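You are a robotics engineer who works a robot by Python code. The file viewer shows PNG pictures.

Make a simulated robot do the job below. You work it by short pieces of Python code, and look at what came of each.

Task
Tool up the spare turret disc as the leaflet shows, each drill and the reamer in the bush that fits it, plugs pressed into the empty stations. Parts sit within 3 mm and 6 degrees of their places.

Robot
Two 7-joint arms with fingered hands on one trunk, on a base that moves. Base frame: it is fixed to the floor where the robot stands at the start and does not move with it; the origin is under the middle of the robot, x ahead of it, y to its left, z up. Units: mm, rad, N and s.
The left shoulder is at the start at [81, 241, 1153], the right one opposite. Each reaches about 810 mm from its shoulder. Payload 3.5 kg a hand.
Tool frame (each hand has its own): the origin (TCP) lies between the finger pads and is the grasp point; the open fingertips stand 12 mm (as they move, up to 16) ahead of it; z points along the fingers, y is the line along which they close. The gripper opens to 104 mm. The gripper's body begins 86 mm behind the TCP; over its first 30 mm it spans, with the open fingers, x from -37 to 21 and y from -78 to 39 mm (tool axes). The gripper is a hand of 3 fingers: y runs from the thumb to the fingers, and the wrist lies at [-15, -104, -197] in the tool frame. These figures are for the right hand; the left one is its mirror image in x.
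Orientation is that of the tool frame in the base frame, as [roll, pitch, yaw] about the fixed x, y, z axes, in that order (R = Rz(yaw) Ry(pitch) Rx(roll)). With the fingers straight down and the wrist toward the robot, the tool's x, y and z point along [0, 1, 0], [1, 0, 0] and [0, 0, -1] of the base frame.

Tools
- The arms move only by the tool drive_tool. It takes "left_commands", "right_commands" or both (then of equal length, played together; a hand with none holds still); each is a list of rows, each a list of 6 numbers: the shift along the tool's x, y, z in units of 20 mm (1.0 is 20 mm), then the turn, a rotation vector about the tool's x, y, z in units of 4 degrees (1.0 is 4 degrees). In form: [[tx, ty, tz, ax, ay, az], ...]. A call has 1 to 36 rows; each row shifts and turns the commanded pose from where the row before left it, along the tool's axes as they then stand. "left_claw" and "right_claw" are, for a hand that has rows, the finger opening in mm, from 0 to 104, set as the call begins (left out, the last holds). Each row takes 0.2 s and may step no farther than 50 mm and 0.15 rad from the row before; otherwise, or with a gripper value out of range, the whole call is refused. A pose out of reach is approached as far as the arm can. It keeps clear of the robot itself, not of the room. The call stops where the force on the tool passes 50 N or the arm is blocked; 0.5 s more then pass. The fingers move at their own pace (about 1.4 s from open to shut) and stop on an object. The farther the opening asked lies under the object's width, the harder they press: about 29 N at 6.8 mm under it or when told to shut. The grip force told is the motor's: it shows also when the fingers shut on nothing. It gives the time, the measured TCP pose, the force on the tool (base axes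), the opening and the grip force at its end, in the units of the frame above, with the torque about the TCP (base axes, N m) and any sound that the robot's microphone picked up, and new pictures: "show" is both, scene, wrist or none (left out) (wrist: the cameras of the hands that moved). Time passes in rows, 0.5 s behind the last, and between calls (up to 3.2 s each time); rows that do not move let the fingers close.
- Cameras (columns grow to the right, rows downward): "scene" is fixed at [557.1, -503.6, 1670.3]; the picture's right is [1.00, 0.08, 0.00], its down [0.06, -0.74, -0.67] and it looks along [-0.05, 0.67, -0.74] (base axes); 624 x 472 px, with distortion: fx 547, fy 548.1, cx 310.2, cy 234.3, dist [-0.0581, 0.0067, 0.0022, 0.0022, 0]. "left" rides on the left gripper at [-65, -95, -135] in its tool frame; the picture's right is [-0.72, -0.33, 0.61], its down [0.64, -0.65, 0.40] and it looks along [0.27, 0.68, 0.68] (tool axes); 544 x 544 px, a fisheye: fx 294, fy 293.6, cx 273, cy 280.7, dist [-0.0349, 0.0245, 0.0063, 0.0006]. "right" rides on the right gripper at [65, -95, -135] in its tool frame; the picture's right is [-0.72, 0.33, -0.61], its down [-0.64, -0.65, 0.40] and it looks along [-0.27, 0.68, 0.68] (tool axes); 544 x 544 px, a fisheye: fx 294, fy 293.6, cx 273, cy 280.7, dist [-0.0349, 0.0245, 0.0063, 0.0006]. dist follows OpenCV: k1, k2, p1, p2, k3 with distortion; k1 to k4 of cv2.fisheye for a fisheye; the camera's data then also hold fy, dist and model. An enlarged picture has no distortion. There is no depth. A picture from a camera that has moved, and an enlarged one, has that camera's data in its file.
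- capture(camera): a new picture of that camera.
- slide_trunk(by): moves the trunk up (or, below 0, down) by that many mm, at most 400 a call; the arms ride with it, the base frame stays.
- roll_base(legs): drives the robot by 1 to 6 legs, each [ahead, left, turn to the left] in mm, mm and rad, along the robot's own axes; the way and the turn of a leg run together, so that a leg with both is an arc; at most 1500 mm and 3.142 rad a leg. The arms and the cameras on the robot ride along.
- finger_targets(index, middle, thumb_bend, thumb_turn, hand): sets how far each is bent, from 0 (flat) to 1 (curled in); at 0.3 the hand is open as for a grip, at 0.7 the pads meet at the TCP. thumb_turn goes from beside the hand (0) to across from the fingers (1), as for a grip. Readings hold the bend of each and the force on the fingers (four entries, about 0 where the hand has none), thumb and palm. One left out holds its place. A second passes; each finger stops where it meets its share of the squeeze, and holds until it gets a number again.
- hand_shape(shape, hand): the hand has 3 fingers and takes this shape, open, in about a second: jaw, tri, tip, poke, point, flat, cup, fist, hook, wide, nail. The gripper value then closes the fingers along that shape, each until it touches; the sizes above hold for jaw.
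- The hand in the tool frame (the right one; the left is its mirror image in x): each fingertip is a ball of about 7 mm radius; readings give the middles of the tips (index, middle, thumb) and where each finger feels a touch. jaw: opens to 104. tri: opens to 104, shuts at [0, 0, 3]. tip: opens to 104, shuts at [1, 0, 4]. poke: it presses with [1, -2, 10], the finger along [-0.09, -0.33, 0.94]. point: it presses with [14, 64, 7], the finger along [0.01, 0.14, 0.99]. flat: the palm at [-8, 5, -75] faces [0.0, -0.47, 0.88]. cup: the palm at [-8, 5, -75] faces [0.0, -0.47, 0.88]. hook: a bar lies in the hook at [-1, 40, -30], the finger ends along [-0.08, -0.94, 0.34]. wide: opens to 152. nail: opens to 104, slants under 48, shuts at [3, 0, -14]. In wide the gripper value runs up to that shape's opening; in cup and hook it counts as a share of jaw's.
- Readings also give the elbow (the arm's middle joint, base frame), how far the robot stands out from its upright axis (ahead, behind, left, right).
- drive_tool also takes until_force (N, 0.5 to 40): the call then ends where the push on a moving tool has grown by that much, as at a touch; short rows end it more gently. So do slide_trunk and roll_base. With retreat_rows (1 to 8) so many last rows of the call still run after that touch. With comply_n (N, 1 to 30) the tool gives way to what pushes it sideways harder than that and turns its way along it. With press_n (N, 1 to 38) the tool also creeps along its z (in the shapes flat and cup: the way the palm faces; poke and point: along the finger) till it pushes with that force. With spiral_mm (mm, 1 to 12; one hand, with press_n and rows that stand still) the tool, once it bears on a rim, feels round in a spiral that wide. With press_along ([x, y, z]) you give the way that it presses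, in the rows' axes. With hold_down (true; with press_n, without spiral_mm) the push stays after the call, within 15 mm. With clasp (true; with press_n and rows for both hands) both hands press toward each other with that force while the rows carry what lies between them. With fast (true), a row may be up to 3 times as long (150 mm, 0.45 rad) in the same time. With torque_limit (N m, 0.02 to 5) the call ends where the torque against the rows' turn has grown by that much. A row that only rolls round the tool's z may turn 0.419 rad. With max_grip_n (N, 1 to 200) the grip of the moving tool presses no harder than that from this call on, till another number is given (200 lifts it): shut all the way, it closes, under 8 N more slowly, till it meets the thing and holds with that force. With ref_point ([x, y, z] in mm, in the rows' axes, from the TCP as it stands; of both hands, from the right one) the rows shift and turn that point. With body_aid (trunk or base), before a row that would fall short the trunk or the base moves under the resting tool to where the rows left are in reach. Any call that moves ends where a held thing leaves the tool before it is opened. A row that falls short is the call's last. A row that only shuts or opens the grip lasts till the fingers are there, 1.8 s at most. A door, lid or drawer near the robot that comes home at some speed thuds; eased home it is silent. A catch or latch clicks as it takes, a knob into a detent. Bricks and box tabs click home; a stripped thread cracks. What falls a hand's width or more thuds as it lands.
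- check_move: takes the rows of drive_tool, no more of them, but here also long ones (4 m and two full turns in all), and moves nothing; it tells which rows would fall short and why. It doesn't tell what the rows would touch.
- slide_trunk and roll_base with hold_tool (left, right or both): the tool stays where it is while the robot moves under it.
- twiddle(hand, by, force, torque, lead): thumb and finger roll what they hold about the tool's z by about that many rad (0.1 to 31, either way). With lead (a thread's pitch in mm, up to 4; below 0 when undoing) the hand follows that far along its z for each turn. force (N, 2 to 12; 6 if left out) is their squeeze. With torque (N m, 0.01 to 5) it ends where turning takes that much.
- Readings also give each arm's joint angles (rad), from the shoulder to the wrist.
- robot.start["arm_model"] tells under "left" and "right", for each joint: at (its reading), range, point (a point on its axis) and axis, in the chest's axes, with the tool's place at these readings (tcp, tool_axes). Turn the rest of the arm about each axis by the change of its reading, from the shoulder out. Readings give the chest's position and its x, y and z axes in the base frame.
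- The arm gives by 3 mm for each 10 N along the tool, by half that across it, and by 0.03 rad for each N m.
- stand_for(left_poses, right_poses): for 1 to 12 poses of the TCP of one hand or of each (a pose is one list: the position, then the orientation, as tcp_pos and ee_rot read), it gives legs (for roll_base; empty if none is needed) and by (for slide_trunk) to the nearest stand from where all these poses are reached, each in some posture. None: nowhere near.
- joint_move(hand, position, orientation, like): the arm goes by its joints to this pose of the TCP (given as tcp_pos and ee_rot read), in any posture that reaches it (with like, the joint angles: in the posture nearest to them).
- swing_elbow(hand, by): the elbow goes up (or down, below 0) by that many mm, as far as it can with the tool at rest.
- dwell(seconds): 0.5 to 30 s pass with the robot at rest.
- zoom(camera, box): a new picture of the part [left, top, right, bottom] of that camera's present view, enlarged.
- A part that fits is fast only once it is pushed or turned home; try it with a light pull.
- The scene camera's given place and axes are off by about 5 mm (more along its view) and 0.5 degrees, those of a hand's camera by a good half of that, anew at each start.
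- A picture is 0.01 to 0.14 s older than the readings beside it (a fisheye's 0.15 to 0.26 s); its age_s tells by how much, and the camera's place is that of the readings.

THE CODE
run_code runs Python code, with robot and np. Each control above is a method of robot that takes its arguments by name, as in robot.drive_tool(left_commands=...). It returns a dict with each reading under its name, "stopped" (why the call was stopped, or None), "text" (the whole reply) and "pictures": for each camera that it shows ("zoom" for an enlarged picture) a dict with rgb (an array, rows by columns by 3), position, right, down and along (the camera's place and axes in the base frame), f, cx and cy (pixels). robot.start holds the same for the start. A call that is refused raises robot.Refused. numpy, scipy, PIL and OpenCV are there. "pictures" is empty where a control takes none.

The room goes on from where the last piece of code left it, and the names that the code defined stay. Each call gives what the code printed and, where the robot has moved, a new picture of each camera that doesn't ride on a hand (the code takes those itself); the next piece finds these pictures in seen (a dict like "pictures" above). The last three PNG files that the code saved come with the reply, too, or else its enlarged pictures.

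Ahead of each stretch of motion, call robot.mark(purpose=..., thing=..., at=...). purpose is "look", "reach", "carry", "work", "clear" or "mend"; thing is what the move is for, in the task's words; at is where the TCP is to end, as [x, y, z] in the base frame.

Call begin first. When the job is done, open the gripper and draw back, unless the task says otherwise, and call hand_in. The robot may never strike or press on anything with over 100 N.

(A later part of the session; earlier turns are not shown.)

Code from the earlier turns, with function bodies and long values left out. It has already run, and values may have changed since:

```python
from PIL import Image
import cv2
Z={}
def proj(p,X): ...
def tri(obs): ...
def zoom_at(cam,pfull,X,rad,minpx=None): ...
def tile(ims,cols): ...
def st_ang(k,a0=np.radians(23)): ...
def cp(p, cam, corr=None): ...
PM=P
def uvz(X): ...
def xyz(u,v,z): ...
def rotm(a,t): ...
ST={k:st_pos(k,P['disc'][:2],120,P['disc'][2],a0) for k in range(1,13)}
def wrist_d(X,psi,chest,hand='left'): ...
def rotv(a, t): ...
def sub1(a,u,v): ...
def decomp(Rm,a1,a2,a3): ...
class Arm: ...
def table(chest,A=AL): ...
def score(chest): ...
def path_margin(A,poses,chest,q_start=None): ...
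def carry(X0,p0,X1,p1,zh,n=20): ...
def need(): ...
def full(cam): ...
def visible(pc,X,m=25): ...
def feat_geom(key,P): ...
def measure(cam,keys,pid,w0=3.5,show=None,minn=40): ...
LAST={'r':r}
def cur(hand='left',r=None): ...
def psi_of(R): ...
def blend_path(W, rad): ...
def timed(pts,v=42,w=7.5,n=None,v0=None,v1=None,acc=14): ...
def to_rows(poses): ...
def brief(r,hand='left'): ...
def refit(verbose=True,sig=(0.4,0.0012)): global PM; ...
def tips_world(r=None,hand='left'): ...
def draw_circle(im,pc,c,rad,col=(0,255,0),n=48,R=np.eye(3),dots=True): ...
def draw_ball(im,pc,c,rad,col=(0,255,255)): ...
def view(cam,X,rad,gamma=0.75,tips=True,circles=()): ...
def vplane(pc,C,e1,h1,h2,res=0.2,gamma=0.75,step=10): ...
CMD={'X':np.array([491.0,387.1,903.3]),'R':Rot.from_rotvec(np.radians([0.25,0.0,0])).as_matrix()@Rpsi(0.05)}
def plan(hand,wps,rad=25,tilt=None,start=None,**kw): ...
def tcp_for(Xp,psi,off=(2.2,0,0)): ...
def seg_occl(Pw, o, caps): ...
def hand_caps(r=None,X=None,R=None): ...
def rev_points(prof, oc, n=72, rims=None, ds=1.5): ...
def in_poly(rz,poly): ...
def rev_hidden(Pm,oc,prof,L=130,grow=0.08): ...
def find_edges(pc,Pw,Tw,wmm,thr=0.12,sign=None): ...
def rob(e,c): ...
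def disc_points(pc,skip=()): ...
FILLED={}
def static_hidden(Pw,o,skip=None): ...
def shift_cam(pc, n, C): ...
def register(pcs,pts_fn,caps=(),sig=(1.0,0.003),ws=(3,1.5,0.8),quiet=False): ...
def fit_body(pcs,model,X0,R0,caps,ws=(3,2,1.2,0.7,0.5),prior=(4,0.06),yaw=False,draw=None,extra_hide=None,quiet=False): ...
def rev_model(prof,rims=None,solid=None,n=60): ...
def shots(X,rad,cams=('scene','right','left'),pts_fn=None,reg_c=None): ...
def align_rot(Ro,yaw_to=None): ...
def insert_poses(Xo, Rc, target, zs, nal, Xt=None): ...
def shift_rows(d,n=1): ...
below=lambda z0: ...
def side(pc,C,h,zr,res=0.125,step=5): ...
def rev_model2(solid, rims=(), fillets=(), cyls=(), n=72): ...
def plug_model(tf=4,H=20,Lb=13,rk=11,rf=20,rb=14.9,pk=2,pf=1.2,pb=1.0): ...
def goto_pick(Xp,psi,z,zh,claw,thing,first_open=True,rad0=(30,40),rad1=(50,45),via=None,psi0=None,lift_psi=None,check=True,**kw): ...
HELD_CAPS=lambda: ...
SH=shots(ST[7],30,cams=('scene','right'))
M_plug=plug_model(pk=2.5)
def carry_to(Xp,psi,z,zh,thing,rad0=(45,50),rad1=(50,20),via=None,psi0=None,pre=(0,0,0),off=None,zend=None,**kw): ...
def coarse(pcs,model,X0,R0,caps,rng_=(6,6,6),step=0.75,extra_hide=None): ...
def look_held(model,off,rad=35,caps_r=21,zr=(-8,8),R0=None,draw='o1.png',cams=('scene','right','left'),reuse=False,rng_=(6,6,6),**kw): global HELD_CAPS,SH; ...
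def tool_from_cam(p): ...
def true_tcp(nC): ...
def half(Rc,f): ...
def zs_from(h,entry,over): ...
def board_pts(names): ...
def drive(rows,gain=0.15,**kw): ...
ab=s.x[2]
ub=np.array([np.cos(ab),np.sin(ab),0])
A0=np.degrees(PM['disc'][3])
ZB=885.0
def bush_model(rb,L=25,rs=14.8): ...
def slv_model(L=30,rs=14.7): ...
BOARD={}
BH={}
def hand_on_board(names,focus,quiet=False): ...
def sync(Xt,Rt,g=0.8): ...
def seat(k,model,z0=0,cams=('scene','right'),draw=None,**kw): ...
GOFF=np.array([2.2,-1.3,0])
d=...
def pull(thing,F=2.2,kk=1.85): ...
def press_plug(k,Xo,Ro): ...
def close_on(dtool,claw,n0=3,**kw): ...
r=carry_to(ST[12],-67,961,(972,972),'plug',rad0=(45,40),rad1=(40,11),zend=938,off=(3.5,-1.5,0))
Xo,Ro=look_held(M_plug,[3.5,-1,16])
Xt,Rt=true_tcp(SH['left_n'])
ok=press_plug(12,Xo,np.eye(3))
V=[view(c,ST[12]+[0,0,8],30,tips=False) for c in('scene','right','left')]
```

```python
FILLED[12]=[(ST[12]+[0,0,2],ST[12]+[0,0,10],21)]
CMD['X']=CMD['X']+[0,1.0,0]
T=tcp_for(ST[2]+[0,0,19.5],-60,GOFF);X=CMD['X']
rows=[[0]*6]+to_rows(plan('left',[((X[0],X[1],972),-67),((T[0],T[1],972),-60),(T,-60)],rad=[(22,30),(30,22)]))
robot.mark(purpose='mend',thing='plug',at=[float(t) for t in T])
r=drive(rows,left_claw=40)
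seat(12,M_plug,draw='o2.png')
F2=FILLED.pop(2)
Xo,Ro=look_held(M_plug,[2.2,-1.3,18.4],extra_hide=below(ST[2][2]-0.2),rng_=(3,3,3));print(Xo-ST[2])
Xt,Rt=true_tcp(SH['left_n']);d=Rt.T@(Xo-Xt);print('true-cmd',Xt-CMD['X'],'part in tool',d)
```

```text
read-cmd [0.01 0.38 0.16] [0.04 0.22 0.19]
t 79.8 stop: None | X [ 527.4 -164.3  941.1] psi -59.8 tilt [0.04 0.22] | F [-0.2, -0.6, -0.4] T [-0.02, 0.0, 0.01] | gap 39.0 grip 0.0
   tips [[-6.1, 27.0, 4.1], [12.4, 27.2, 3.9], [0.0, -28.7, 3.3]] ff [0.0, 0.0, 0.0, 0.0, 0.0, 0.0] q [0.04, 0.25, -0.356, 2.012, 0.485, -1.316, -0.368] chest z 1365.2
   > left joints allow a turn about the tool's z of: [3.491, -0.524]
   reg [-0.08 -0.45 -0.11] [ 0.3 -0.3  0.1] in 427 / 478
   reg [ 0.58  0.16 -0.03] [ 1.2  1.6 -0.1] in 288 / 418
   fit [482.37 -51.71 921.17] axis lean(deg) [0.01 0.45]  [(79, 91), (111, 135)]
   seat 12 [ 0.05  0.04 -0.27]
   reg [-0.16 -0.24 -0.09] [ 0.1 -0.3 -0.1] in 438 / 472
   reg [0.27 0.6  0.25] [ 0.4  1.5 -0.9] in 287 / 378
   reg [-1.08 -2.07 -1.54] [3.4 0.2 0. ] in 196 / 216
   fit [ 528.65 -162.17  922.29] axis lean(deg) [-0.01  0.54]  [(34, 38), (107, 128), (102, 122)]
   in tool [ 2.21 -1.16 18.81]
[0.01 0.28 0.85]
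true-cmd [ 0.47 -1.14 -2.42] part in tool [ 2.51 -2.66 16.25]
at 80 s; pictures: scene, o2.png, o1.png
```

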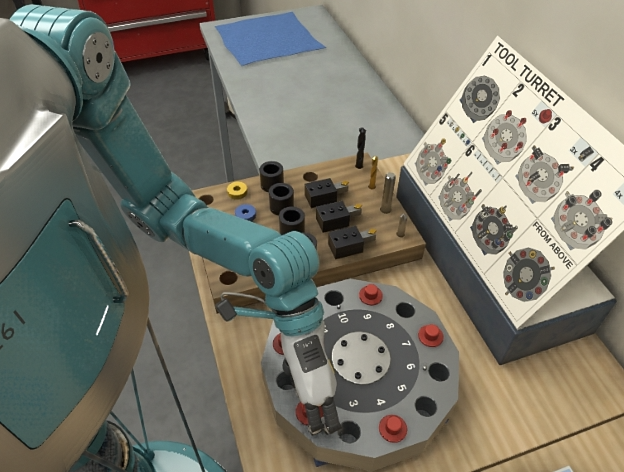

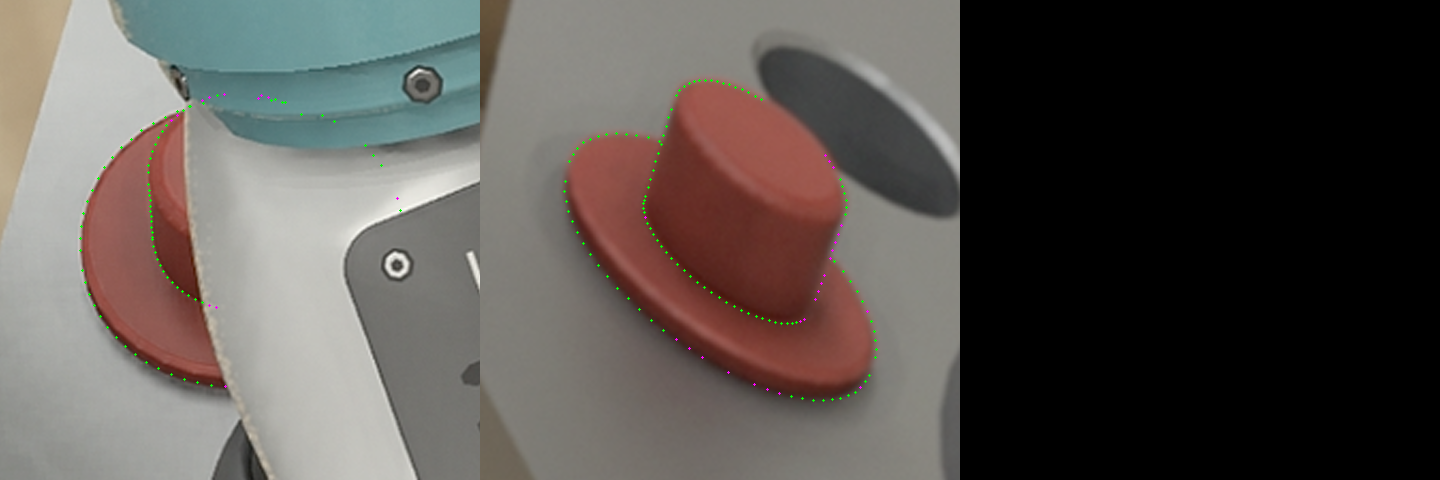

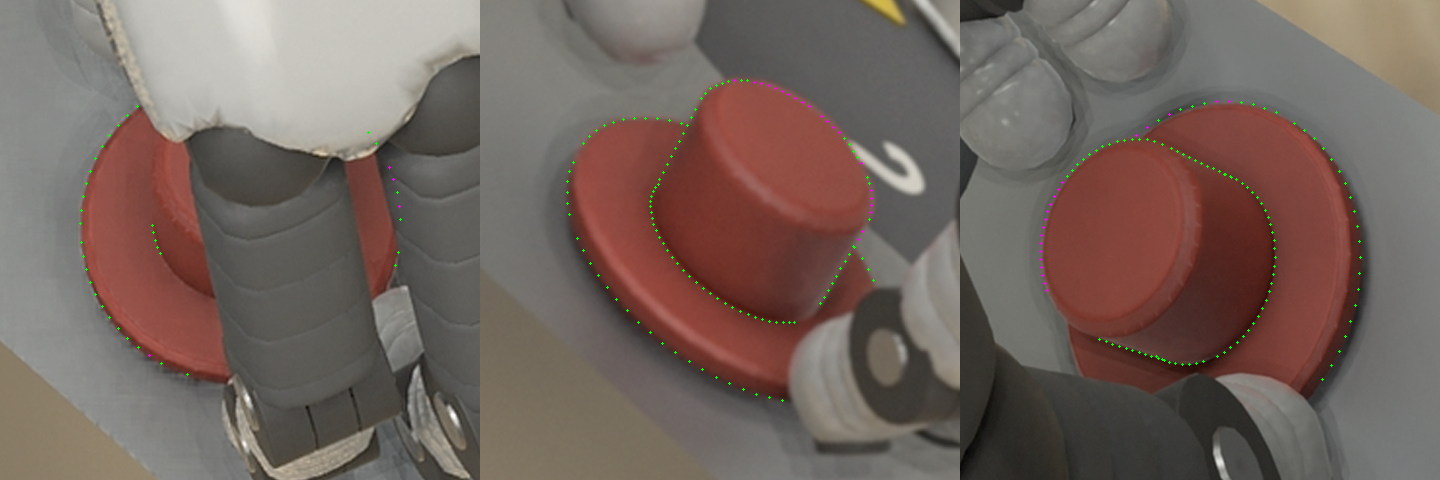

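```python
sync(Xt,Rt)
robot.mark(purpose='mend',thing='plug',at=[float(t) for t in CMD['X']+[0,0,18]])
dd=CMD['R']@(d-[2.5,-1.8,17.5])
r=drive(shift_rows(dd)+[[0]*6]*3+shift_rows([0,0,4])+shift_rows([0,0,8])+shift_rows([0,0,3]),left_claw=10,gain=0)
Xo,Ro=look_held(M_plug,[3.3,-1.8,16.5],rng_=(5,5,5));print(ST[2]-Xo)
Xt,Rt=true_tcp(SH['left_n']);print('true-cmd',Xt-CMD['X'],'part in tool',Rt.T@(Xo-Xt))
```

```text
read-cmd [-0.64  0.38  3.93] [-0.01  0.14  0.08]
t 81.8 stop: None | X [ 526.7 -164.4  959.2] psi -59.8 tilt [0.04 0.22] | F [-0.6, -0.4, -0.7] T [0.01, 0.04, -0.04] | gap 14.0 grip 18.0
   tips [[-6.6, 12.8, 4.0], [10.9, 13.1, 4.2], [-0.9, -15.6, 1.9]] ff [9.9, 6.4, 0.0, 0.0, 14.7, 0.2] q [0.058, 0.255, -0.351, 2.063, 0.492, -1.374, -0.342] chest z 1365.2
   > left_touch: [[-3.9, 8.4, 3.8], [7.0, 9.0, 5.4], [0.9, -9.6, 2.4]]
   > left joints allow a turn about the tool's z of: [3.491, -0.698]
   reg [-0.13 -0.2  -0.11] [ 0.1 -0.2 -0.1] in 468 / 496
   reg [0.3  0.53 0.29] [ 0.4  1.3 -0.5] in 430 / 532
   reg [-0.98 -2.35 -1.7 ] [ 4.7 -2.3 -0.4] in 224 / 239
   fit [ 528.61 -161.1   939.85] axis lean(deg) [-0.42 -0.99]  [(12, 17), (85, 102), (81, 89)]
   in tool [ 3.37 -1.84 19.34]
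[  0.03  -1.35 -18.41]
true-cmd [-0.38  0.28  0.76] part in tool [ 3.13 -2.09 16.18]
at 82 s; pictures: scene, o1.png
```

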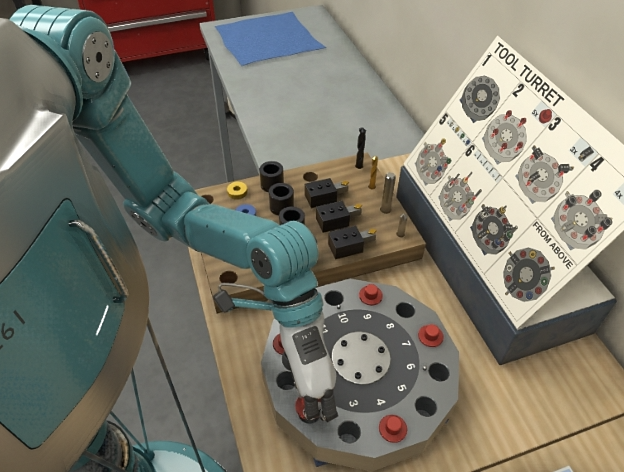

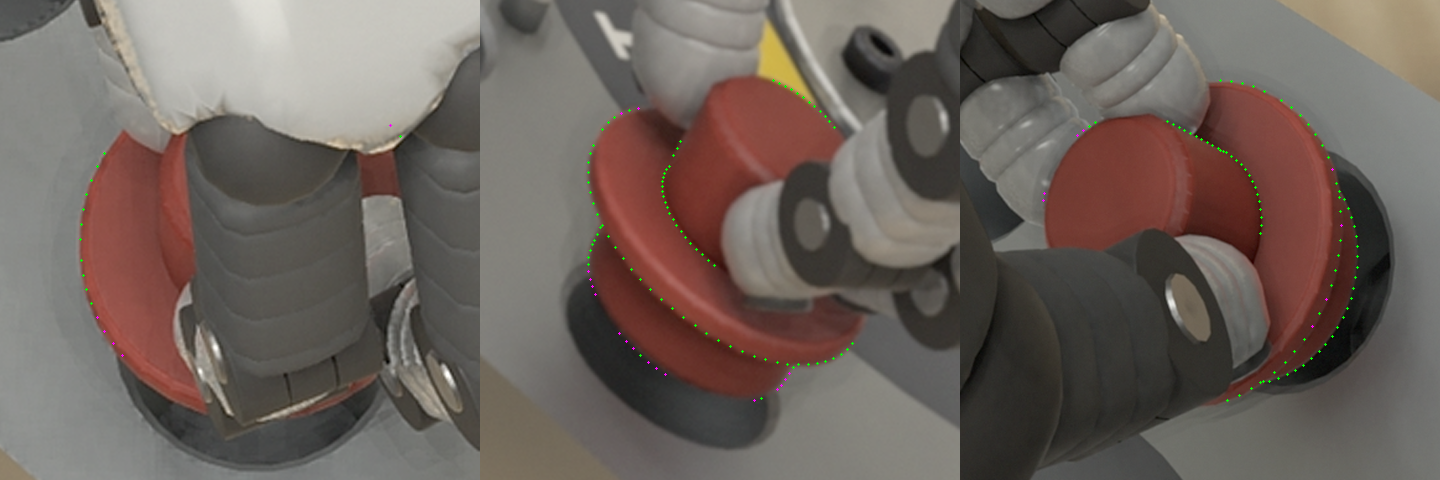

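```python
sync(Xt,Rt)
robot.mark(purpose='mend',thing='plug',at=[float(x) for x in CMD['X']+ST[2]-Xo])
ps=insert_poses(Xo,np.eye(3),ST[2],[16.5,14.5,11,7,3,0,-2,-4,-5.5],2,Xt=Xt)
r=drive(to_rows(ps)+[[0]*6]*2,until_force=24,gain=0)
if 'snap' in r['text'] and not r['stopped']: print(pull('plug',F=2.5,kk=2.15))
```

```text
read-cmd [0.53 1.61 6.23] [-0.41 -0.32 -0.02]
t 84.2 stop: None | X [ 527.6 -164.3  938.2] psi -59.9 tilt [-0.35 -0.27] | F [-1.7, 1.3, 12.0] T [0.01, 0.03, 0.02] | gap 15.1 grip 21.4
   tips [[-6.1, 12.2, 2.9], [11.7, 11.3, 2.6], [-1.2, -16.3, 2.2]] ff [13.9, 7.9, 0.0, 0.0, 20.3, 0.0] q [0.038, 0.255, -0.361, 2.005, 0.487, -1.297, -0.368] chest z 1364.6
   > left_mean force: [-2.16, 2.82, 12.91]
   > left_touch: [[-2.9, 8.1, 2.8], [8.8, 8.5, 2.5], [0.6, -10.8, 1.5]]
   > right_mean force: [0.12, -0.04, -0.13]
   > left joints allow a turn about the tool's z of: [3.491, -0.524]
   > heard: snap
   read-cmd [0.63 1.41 0.17] [-0.15  0.04 -0.02]
t 85.4 stop: None | X [ 527.7 -164.5  939.3] psi -59.9 tilt [-0.09  0.08] | F [-0.6, 0.7, -4.0] T [-0.02, 0.01, -0.02] | gap 14.6 grip 20.1
   tips [[-6.1, 11.7, 3.5], [11.3, 12.7, 4.1], [0.0, -15.0, 2.7]] ff [12.8, 7.3, 0.0, 0.0, 16.2, 0.0] q [0.04, 0.257, -0.361, 2.011, 0.489, -1.309, -0.363] chest z 1365.4
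   > left_mean force: [-0.02, 0.35, -3.66]
   > left_touch: [[-2.8, 8.9, 4.1], [9.3, 9.2, 4.1], [1.0, -10.5, 2.3]]
   > right_mean force: [-0.06, -0.07, 0.24]
   > left joints allow a turn about the tool's z of: [3.491, -0.524]
pull 7.167441860465116 [-0.02, 0.35, -3.66]
True
at 85 s; pictures: scene
```

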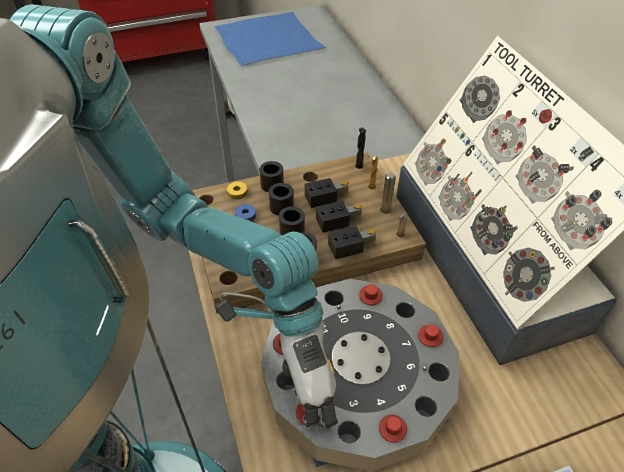

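```python
FILLED[2]=F2
def box_edges(lo,hi,ds=1.5,skip_bottom=False):
    P_=[];T_=[];lo=np.array(lo,float);hi=np.array(hi,float)
    for ax in range(3):
        o=[i for i in range(3) if i!=ax];s=np.arange(lo[ax]+ds,hi[ax]-ds/2,ds)
        for a in(lo,hi):
            for b in(lo,hi):
                p=np.zeros((len(s),3));p[:,ax]=s;p[:,o[0]]=a[o[0]];p[:,o[1]]=b[o[1]];P_.append(p);T_.append(np.tile(np.eye(3)[ax],(len(s),1)))
    return np.concatenate(P_),np.concatenate(T_)
def holder_model(x0=-30,x1=26,w=20,h=32,L=30,rs=14.7,bar=((26,-8,12),(54,8,28))):
    Pb,Tb=box_edges((x0,-w,0),(x1,w,h));Pc,Tc=box_edges(*bar);A=np.linspace(0,2*np.pi,60,endpoint=False);U=np.c_[np.cos(A),np.sin(A),0*A];Tn=np.c_[-np.sin(A),np.cos(A),0*A]
    m=Pc[:,0]>x1+1;Pc,Tc=Pc[m],Tc[m]
    def f(oc):
        Pm=[Pb,Pc,U*rs+[0,0,-L+1.5],U[::3]*4+[-22,0,h]];Tm=[Tb,Tc,Tn,Tn[::3]];az=np.arctan2(oc[1],oc[0]);dh=np.hypot(oc[0],oc[1]);zs=np.arange(-L+2,0,1.2)
        for s in(-1,1):
            a=az+s*np.arccos(rs/dh);Pm.append(np.c_[np.full(len(zs),rs*np.cos(a)),np.full(len(zs),rs*np.sin(a)),zs]);Tm.append(np.tile([0,0,1.],(len(zs),1)))
        Pm=np.concatenate(Pm);Tm=np.concatenate(Tm);D=oc-Pm;D/=np.linalg.norm(D,axis=1)[:,None];t=np.r_[np.arange(0.4,6,0.4),np.arange(6,110,1.2)];Q=Pm[:,None]+D[:,None]*t[None,:,None];e=0.1
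        inb=lambda lo,hi:((Q>np.array(lo)+e)&(Q<np.array(hi)-e)).all(-1)
        hid=(inb((x0,-w,0),(x1,w,h))|inb(*bar)|((np.hypot(Q[...,0],Q[...,1])<rs-0.15)&(Q[...,2]<0.2)&(Q[...,2]>-L+1.5))).any(1)
        return Pm[~hid],Tm[~hid]
    return f
Lh,Rb,Sb=cp(Z['L_h'],'left'),cp(Z['R_b'],'right'),cp(Z['S_b'],'scene')
for nm,obs in {'bar top front +v':((Sb,513,270),(Lh,222,122)),'bar top front -v':((Sb,519,291),(Lh,236,92)),'bar bottom front -v':((Sb,518,313),),'insert':((Sb,502,264),(Lh,238,105),(Rb,428,356))}.items():
    if len(obs)>1: X,e=tri(obs);print(nm,uvz(X),e)
ps=cp(full('scene'),'scene');RB=rotm([0,0,1],ab);M_hold=holder_model()
pz=cp(zoom_at('scene',ps,xyz(240,0,900),50),'scene')
im=(255*(pz['rgb']/255.)**0.6).astype(np.uint8).copy();X0=xyz(230,0,ZB+0.3);Pm,_=M_hold(RB.T@(pz['position']-X0))
for q in proj(pz,X0+Pm[Pm[:,2]>=0]@RB.T):cv2.circle(im,(int(round(q[0])),int(round(q[1]))),0,(0,255,0),-1)
Image.fromarray(tile([cv2.resize(im,None,fx=1.5,fy=1.5),vplane(pz,xyz(230,-8,0),ub,65,(865,945),0.2,gamma=0.6,step=5)],2)).save('o1.png')
```

```text
bar top front +v [289.54   3.97 904.67] [0.84, 0.84]
bar top front -v [287.04 -10.16 909.06] [2.42, 2.42]
insert [281.19  -0.78 914.86] [0.23, 0.27, 0.42]
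at 85 s; pictures: o1.png
```

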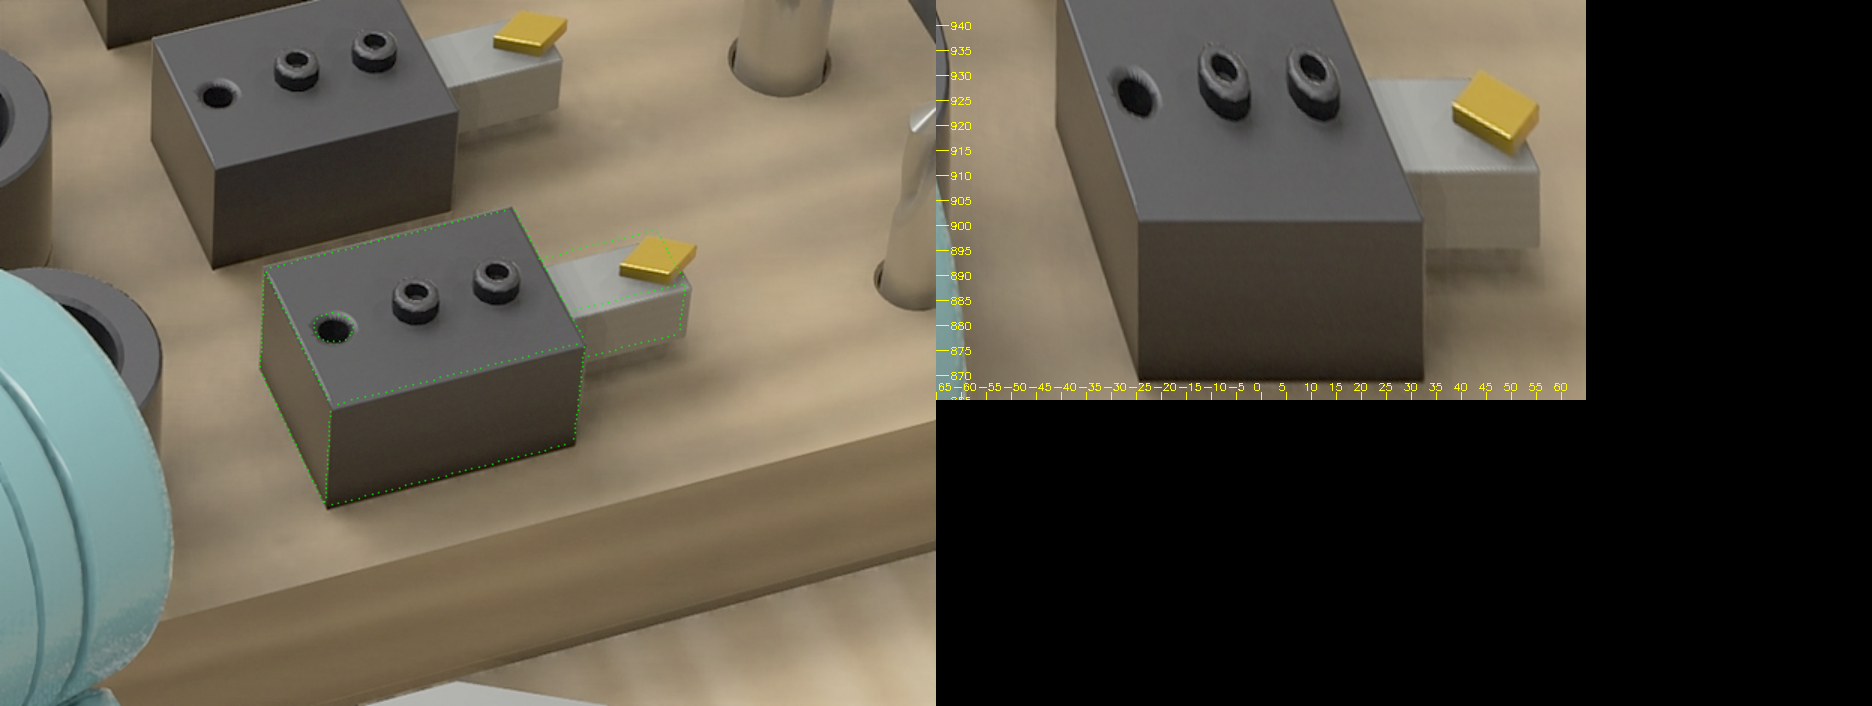

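```python
M_hold=holder_model(bar=((26,-8,10),(56,8,26)))
def turned(M,Rz):
    def f(oc):
        a,b=M(Rz.T@oc);return a@Rz.T,b@Rz.T
    return f
for i in range(3):BOARD['hold%d'%i]=(xyz(230,72*i,ZB+0.2),turned(M_hold,RB));BH['hold%d'%i]=(27,14)
GOFF=np.array([1.2,-1.5,0]);PB=np.degrees(ab)-90
CMD['X']=CMD['X']+[0.3,0.5,0]
r=goto_pick(BOARD['hold2'][0],PB,912,(985,980),50,'turning holder',rad1=(50,40))
Xt,Rt,d=hand_on_board(list(BOARD),BOARD['hold2'][0])
X0=BOARD['hold2'][0]
V=[view(c,X0+[0,0,22],50,tips=False) for c in('scene','left')]
Image.fromarray(tile([v[1] for v in V]+[full('left')['rgb']],3)).save('o1.png')
seat(2,M_plug)
```

```text
18 every row is in reach
   read-cmd [0.77 1.11 2.4 ] [ 0.15 -0.12 -0.01]
t 90.8 stop: None | X [517.9 321.2 914.4] psi -67.3 tilt [ 0.15 -0.12] | F [-0.5, 1.2, 0.3] T [-0.04, -0.04, -0.07] | gap 49.9 grip 0.1
   tips [[-6.5, 31.4, 3.7], [10.8, 32.1, 3.9], [0.9, -32.8, 3.1]] ff [0.0, 0.9, 0.0, 0.0, 0.1, 0.0] q [-0.185, 0.867, 0.49, 1.052, 1.525, -1.489, -1.761] chest z 1365.4
   > left_touch: [-, [11.7, 52.1, -4.5], -]
   > left joints allow a turn about the tool's z of: [1.571, -5.236]
   reg [-1.56 -0.84 -0.55] [ 1.6 -1.9 -1.6] in 3087 / 4766
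   true [517.35 320.67 912.36] true-cmd [ 0.1   0.41 -0.  ] tilt [ 0.16 -0.16 -0.04] part in tool [ 0.66 -1.01 27.16]
   reg [-0.29 -0.29 -0.15] [ 0.2 -0.4 -0.1] in 642 / 672
   reg [0.3  0.67 0.19] [ 0.2  1.5 -1.3] in 514 / 688
   fit [ 528.69 -162.51  921.18] axis lean(deg) [0.06 0.5 ]  [(169, 170), (134, 154)]
   seat 2 [ 0.05 -0.06 -0.26]
at 91 s; pictures: scene, o1.png
```

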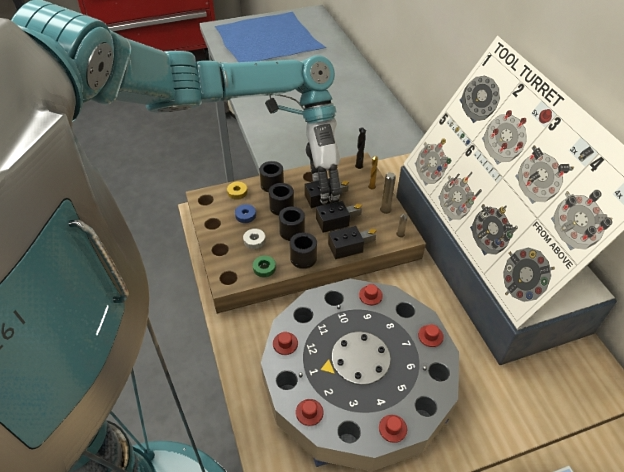

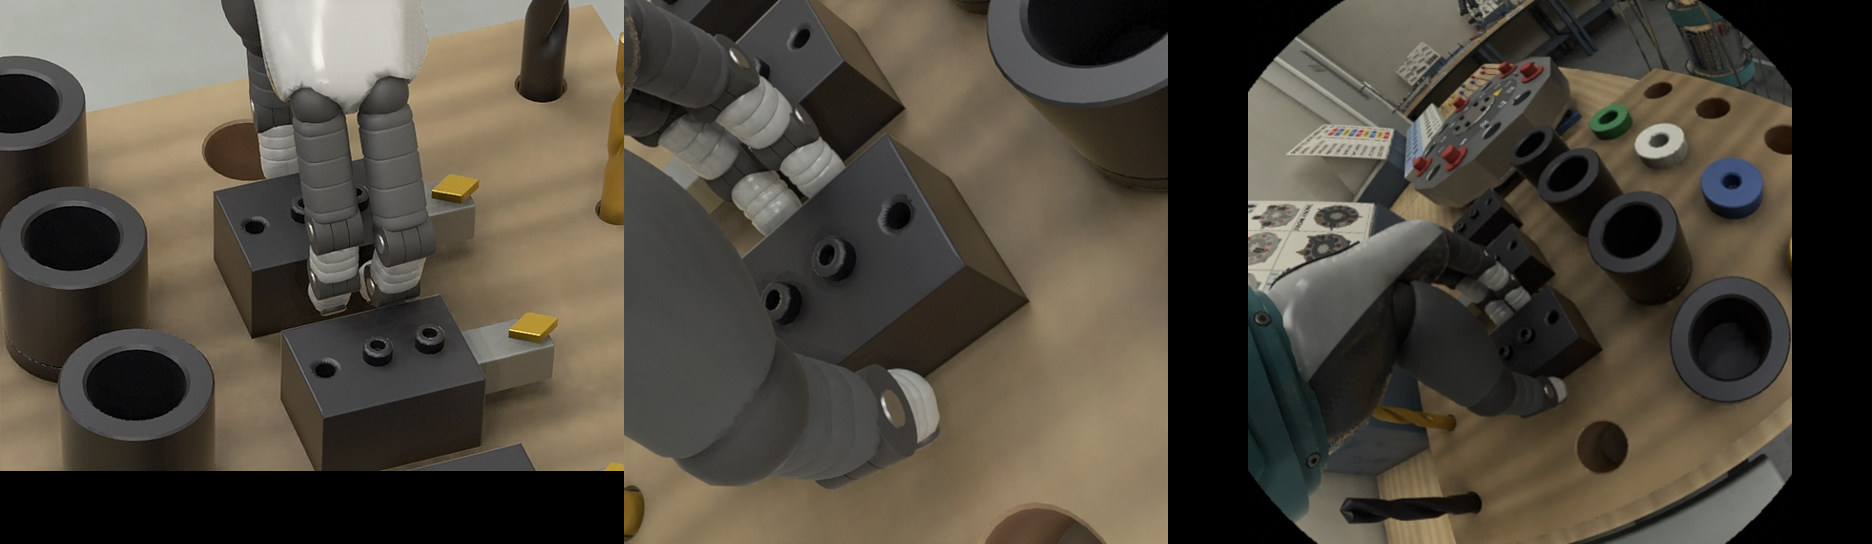

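```python
sync(Xt,Rt)
r=close_on(d-[1.0,-0.8,26.2],28);BOARD.pop('hold2')
if r['left_grip_force']>10 and r['left_finger_gap']>30:
    r=carry_to(ST[6],A0-30-90,998,(1020,1020),'turning holder',rad0=(60,50),rad1=(50,20),zend=947,off=(1.0,-1.3,0))
    X,R=cur();X0=X+R@np.array([1,-1.3,26])
    SH=shots(X0,55)
    V=[SH[c] for c in('scene','right','left')]
    Image.fromarray(tile([(255*(v['rgb']/255.)**0.7).astype(np.uint8) for v in V],3)).save('o1.png')
    Image.fromarray(side(SH['right'],X0,60,(910,1020),0.2)).save('o2.png')
```

```text
read-cmd [1.76 1.35 0.21] [0.15 0.02 0.01]
t 91.9 stop: None | X [518.7 322.  911.6] psi -67.3 tilt [ 0.26 -0.08] | F [0.3, -0.3, 0.6] T [0.05, 0.02, -0.04] | gap 36.2 grip 28.9
   tips [[-6.4, 25.6, 3.1], [11.1, 26.6, 2.2], [-0.6, -25.1, 1.9]] ff [16.6, 9.6, 0.0, 0.0, 25.5, 0.0] q [-0.183, 0.867, 0.487, 1.049, 1.524, -1.487, -1.763] chest z 1365.4
   > left_mean force: [0.11, -0.01, 0.07]
   > left_touch: [[-6.0, 22.3, 3.5], [11.0, 22.1, 3.8], [0.1, -19.6, 1.9]]
   > right_mean force: [-0.11, -0.12, 0.17]
   > left joints allow a turn about the tool's z of: [1.571, -5.236]
17 every row is in reach
   read-cmd [0.78 0.38 1.1 ] [-0.1   0.36  0.13]
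t 95.8 stop: None | X [720.  -83.  999.1] psi -97.2 tilt [-0.1   0.36] | F [0.1, -0.1, -8.0] T [-0.04, 0.05, 0.02] | gap 33.8 grip 23.6
   tips [[-6.6, 25.3, 3.4], [11.2, 26.7, 4.5], [-0.1, -25.9, 3.1]] ff [13.0, 7.6, 0.1, 0.0, 20.7, 0.0] q [0.895, 0.384, -0.459, 0.908, 1.229, -1.529, -1.377] chest z 1365.1
   > left_touch: [[-5.8, 20.5, 3.9], [11.8, 21.1, 4.6], [-0.3, -21.0, 3.3]]
   > left joints allow a turn about the tool's z of: [0.349, -3.491]
   reg [-0.24 -0.54 -0.46] [ 0.6 -0.4 -0. ] in 563 / 612
   reg [ 0.48  0.84 -0.82] [ 0.5 -1.4  0.3] in 395 / 539
   reg [-2.42 -0.56 -1.48] [ 2.9 -1.3  1.3] in 440 / 557
at 96 s; pictures: scene, o1.png, o2.png
```

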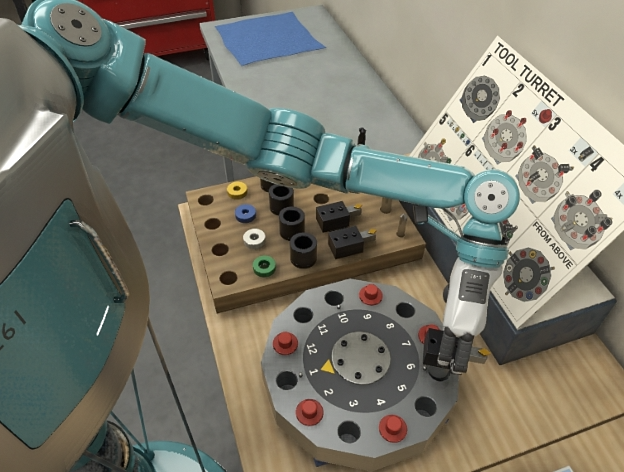

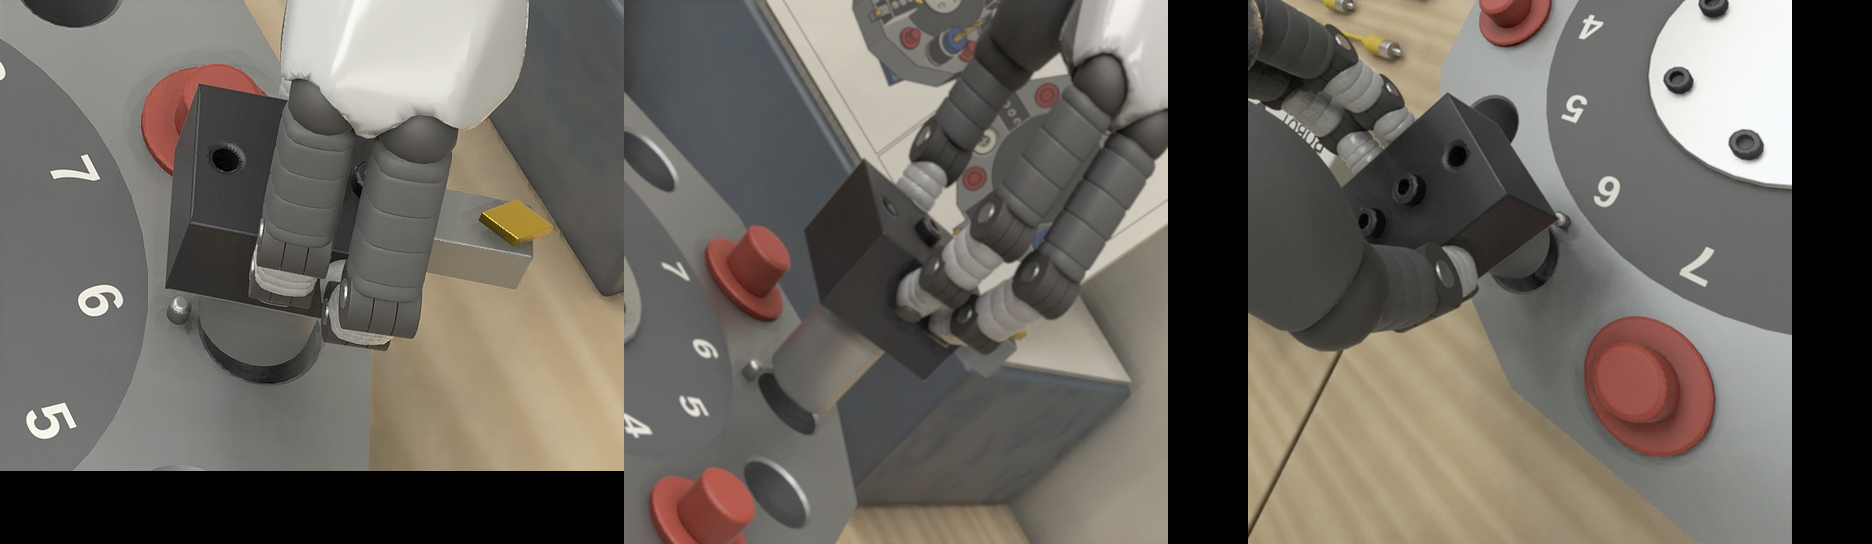

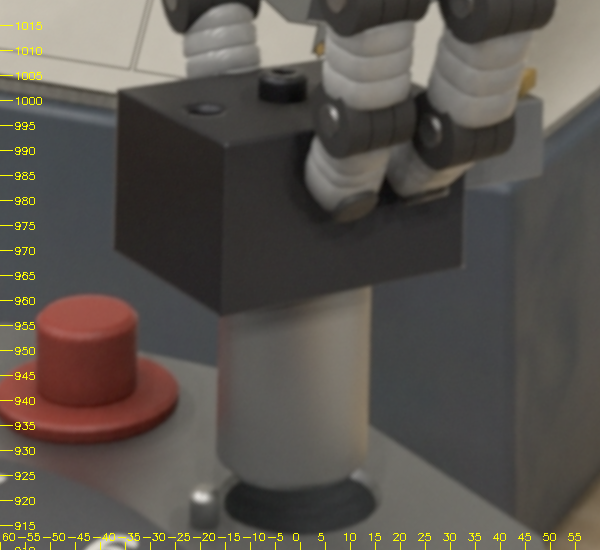

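```python
M_hold=holder_model(bar=((26,-8,10),(56,8,26)),L=40,rs=14.9)
def look_holder(k,off=(1,-1.3,27.5),reuse=False):
    global HELD_CAPS
    Xo,Ro=look_held(M_hold,off,rad=58,caps_r=38,zr=(-25,20),R0=rotm([0,0,1],st_ang(k,PM['disc'][3])),reuse=reuse,yaw=True,rng_=(5,5,5))
    Xt,Rt=true_tcp(SH['left_n']);print('   want yaw %.2f'%np.degrees(st_ang(k,PM['disc'][3])),'bottom to hole',ST[k]-(Xo-40*Ro[:,2]),'true-cmd',Xt-CMD['X'],'part in tool',Rt.T@(Xo-Xt))
    return Xo,Ro,Xt,Rt
Xo,Ro,Xt,Rt=look_holder(6)
# the pins
Sd,Se,Rd=cp(Z['S_d'],'scene'),cp(Z['S_e'],'scene'),cp(Z['R_disc'],'right')
for k,ob in((6,[(Se,325,196),(Rd,379,116)]),(10,[(cp(Z['S_disc'],'scene'),262,82),(Rd,203,178)])):
    Xp,e=tri(ob);dv=Xp-PM['disc'][:3];print(k,np.hypot(*dv[:2]),np.degrees(np.arctan2(dv[1],dv[0])),dv[2],e)
```

```text
reg [-0.3  -0.49 -0.33] [ 0.5 -0.6  0.1] in 524 / 545
   reg [ 0.52  0.74 -0.53] [ 0.2 -1.   0.3] in 372 / 500
   reg [-2.54 -0.68 -1.28] [ 3.4 -2.   0.5] in 401 / 467
   fit [718.64 -83.39 969.69] axis lean(deg) [1.95 0.15] yaw -6.82 [(177, 211), (211, 281), (120, 144)]
   in tool [-1.12  0.48 29.42]
   want yaw -7.29 bottom to hole [ 3.09  1.27 -8.28] true-cmd [-0.99 -1.65 -1.19] part in tool [ 0.28 -1.64 27.28]
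6 98.2354205702897 -7.039226307822943 4.973792054683713 [0.05, 0.05]
10 99.09614458911207 112.36750011893055 4.529841733405533 [0.03, 0.03]
at 96 s; pictures: o1.png
```

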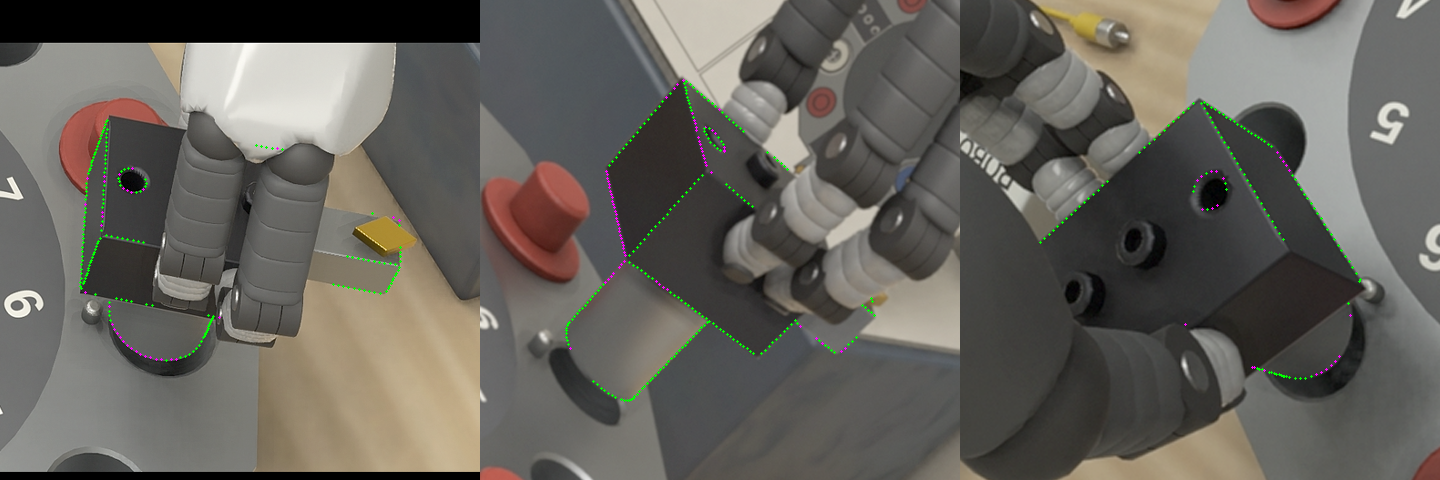

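```python
def lower_part(thing,target,Xo,Rc,entry,over,uf,Xt,step=5,gap=2.5,nal=3,**kw):
    h=Xo[2]-target[2];z1=min(h-0.5,entry+gap);zs=list(np.linspace(h,z1,nal+1)[1:])+[z1-2,z1-4.5];z=zs[-1]
    while z-step>2:z-=step;zs.append(z)
    zs+=list(np.arange(1,-over-0.01,-2))
    robot.mark(purpose='carry',thing=thing,at=[float(x) for x in CMD['X']+target-Xo])
    ps=insert_poses(Xo,Rc,target,zs,nal,Xt=Xt);LAST['ps']=ps
    return drive(to_rows(ps)+[[0]*6]*2,until_force=uf,gain=0,**kw)
sync(Xt,Rt);TOFF=Rt.T@(Xo-Xt)
r=lower_part('turning holder',ST[6],Xo,align_rot(Ro,st_ang(6,PM['disc'][3])),40,7,17,Xt)
X,R=cur();print('left to go',X+R@TOFF-ST[6])
V=[view(c,ST[6]+[0,0,15],45,tips=False) for c in('scene','right','left')]
Image.fromarray(tile([v[1] for v in V],3)).save('o1.png')
```

```text
read-cmd [0.76 0.73 6.57] [-0.21 -0.06 -0.1 ]
t 99.8 stop: None | X [720.1 -82.8 948.5] psi -97.8 tilt [-0.1  -1.78] | F [-1.5, 1.0, 6.1] T [0.03, 0.01, -0.09] | gap 34.2 grip 28.1
   tips [[-5.0, 24.9, 3.7], [11.9, 25.2, 3.6], [-0.1, -25.5, 2.4]] ff [16.2, 9.7, 0.0, 0.0, 25.7, 0.0] q [0.871, 0.344, -0.468, 0.768, 1.208, -1.419, -1.524] chest z 1364.3
   > left_mean force: [-1.26, 0.21, 4.98]
   > left_touch: [[-4.2, 20.7, 4.1], [11.4, 21.7, 4.4], [0.4, -21.2, 3.5]]
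   > right_mean force: [0.03, -0.43, -0.29]
   > left joints allow a turn about the tool's z of: [0.175, -3.316]
left to go [ 1.07  0.96 -0.2 ]
at 100 s; pictures: scene, o1.png
```

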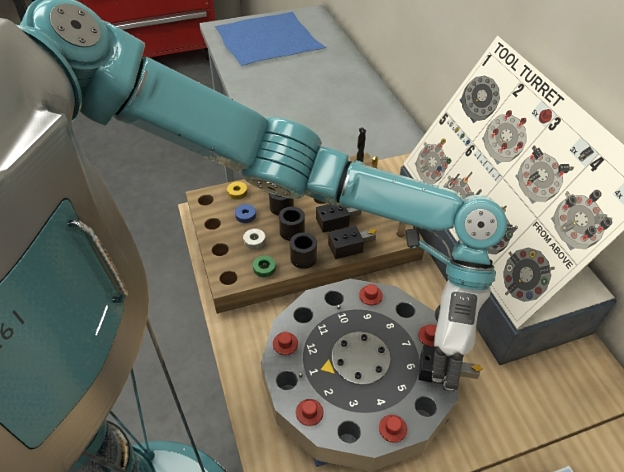

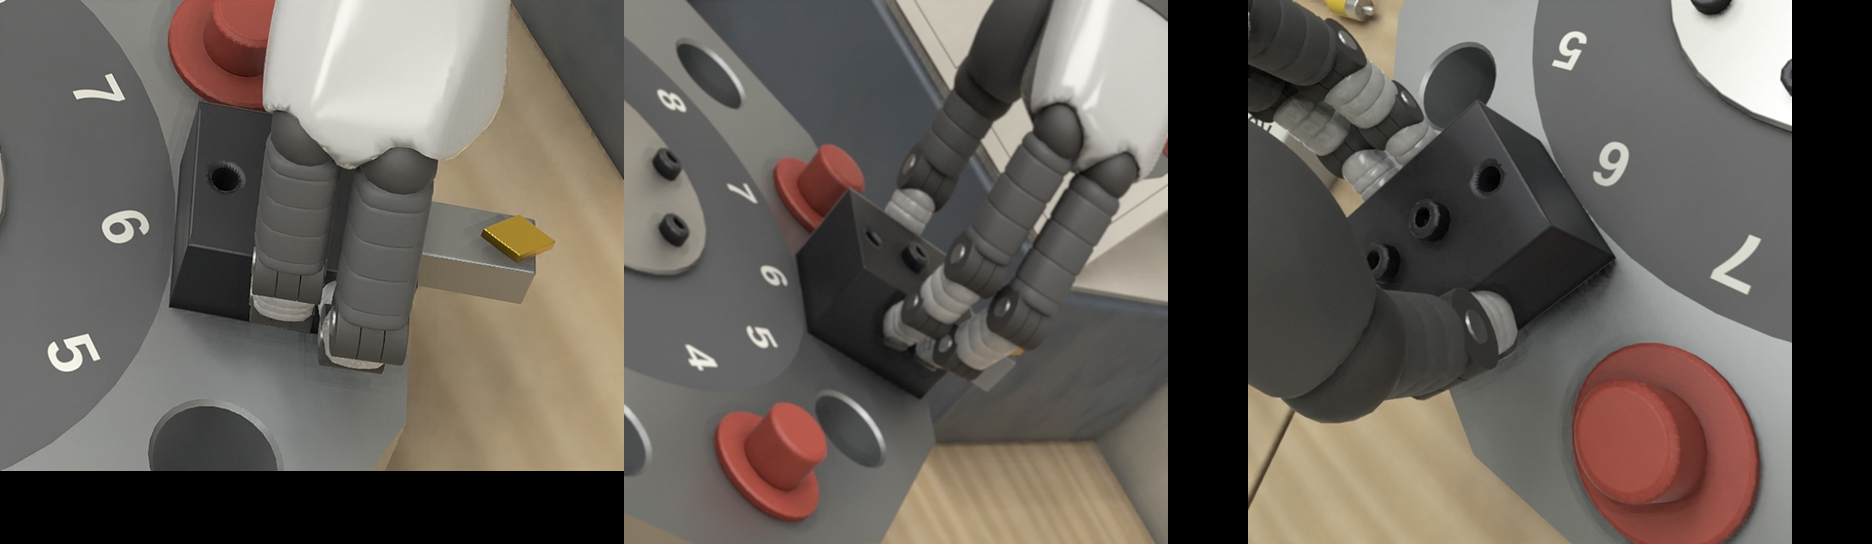

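```python
def seat_holder(k,cams=('scene','right','left')):
    global HELD_CAPS
    keep=FILLED.pop(k,None);X0=ST[k].copy();HELD_CAPS=lambda:[(X0+[0,0,5],X0+[0,0,20],38)];S_=shots(X0+[0,0,12],50,cams=cams);HELD_CAPS=lambda:[]
    Xo,Ro=fit_body([S_[c] for c in cams],M_hold,X0,rotm([0,0,1],st_ang(k,PM['disc'][3])),hand_caps(),ws=(2.5,1.5,1,0.6,0.5),yaw=True,draw='o1.png',extra_hide=below(X0[2]-0.3));print('   seat',k,Xo-X0,'want yaw %.2f'%np.degrees(st_ang(k,PM['disc'][3])))
    if keep is not None:FILLED[k]=keep
    return Xo,Ro
Xo,Ro=seat_holder(6)
```

```text
reg [-0.27 -0.45 -0.32] [ 0.4 -0.5 -0. ] in 512 / 527
   reg [-0.01  1.08 -0.36] [-0.2 -0.2  0.3] in 401 / 526
   reg [-3.73 -1.14  0.03] [ 3.2 -3.  -0.7] in 357 / 402
   fit [720.53 -81.12 920.53] axis lean(deg) [-0.03 -1.02] yaw -7.21 [(121, 134), (109, 136), (52, 72)]
   seat 6 [ 0.15  1.1  -0.91] want yaw -7.29
at 100 s; pictures: o1.png
```

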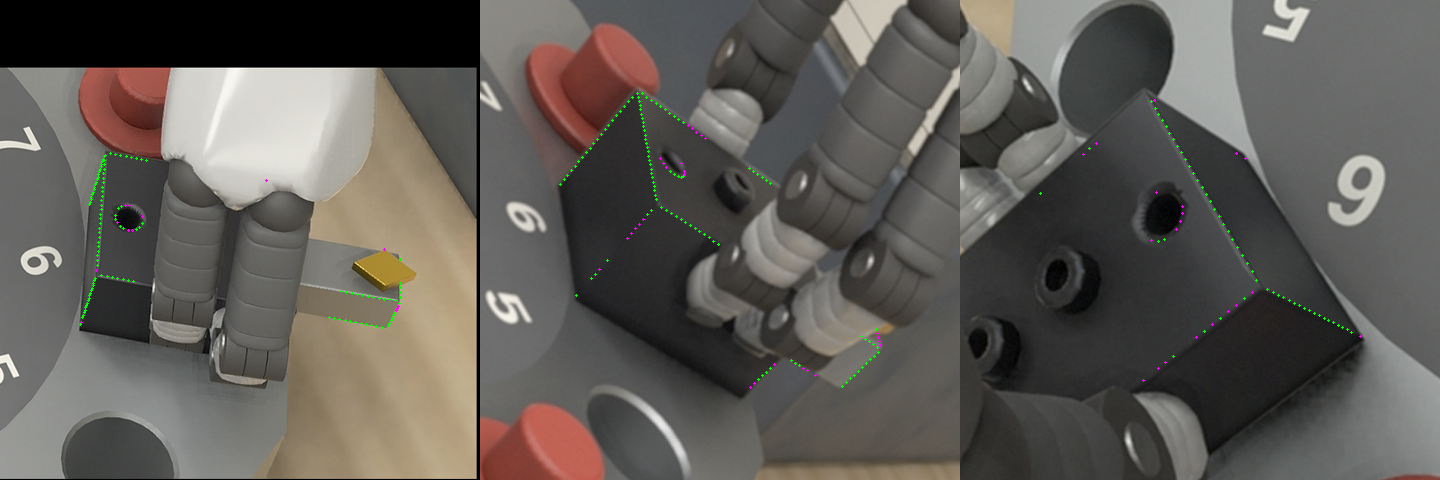

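```python
def holder_caps(k):
    u=rotm([0,0,1],st_ang(k,PM['disc'][3]))[:,0];return [(ST[k]+[0,0,14]-u*14,ST[k]+[0,0,14]+u*12,31),(ST[k]+[0,0,20]+u*25,ST[k]+[0,0,20]+u*52,13)]
FILLED[6]=holder_caps(6);GOFF=np.array([1.0,-0.8,0])
r=goto_pick(BOARD['hold1'][0],PB,913,(990,975),46,'turning holder',rad0=(28,40),rad1=(45,35))
Xt,Rt,d=hand_on_board(list(BOARD),BOARD['hold1'][0])
Xo,Ro=seat_holder(6,cams=('scene','right'))
```

```text
16 every row is in reach
   read-cmd [2.97 1.11 0.2 ] [ 0.04 -0.17 -0.01]
t 104.9 stop: None | X [547.8 255.5 913.2] psi -67.3 tilt [ 0.04 -0.17] | F [-0.3, 0.4, -0.5] T [0.02, 0.03, 0.02] | gap 46.7 grip 0.0
   tips [[-6.1, 29.9, 3.7], [11.7, 29.2, 4.3], [0.5, -31.0, 2.9]] ff [0.0, 0.1, 0.1, 0.0, 0.1, 0.0] q [-0.202, 0.873, 0.326, 1.269, 1.571, -1.333, -1.546] chest z 1364.4
   > left joints allow a turn about the tool's z of: [1.92, -5.236]
   reg [-1.32 -0.55  0.38] [ 3.5 -0.9 -0.4] in 1985 / 3123
   true [547.21 255.55 914.15] true-cmd [1.93 0.99 1.12] tilt [ 0.11 -0.15 -0.01] part in tool [-1.74 -0.63 28.94]
   reg [-0.28 -0.48 -0.33] [ 0.4 -0.5 -0. ] in 513 / 527
   reg [ 0.28  0.85 -1.01] [-0.4 -0.7 -1.1] in 419 / 536
   fit [720.36 -81.27 920.7 ] axis lean(deg) [ 0.06 -1.08] yaw -5.78 [(238, 256), (190, 230)]
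   seat 6 [-0.02  0.95 -0.74] want yaw -7.29
at 105 s; pictures: scene, o1.png
```

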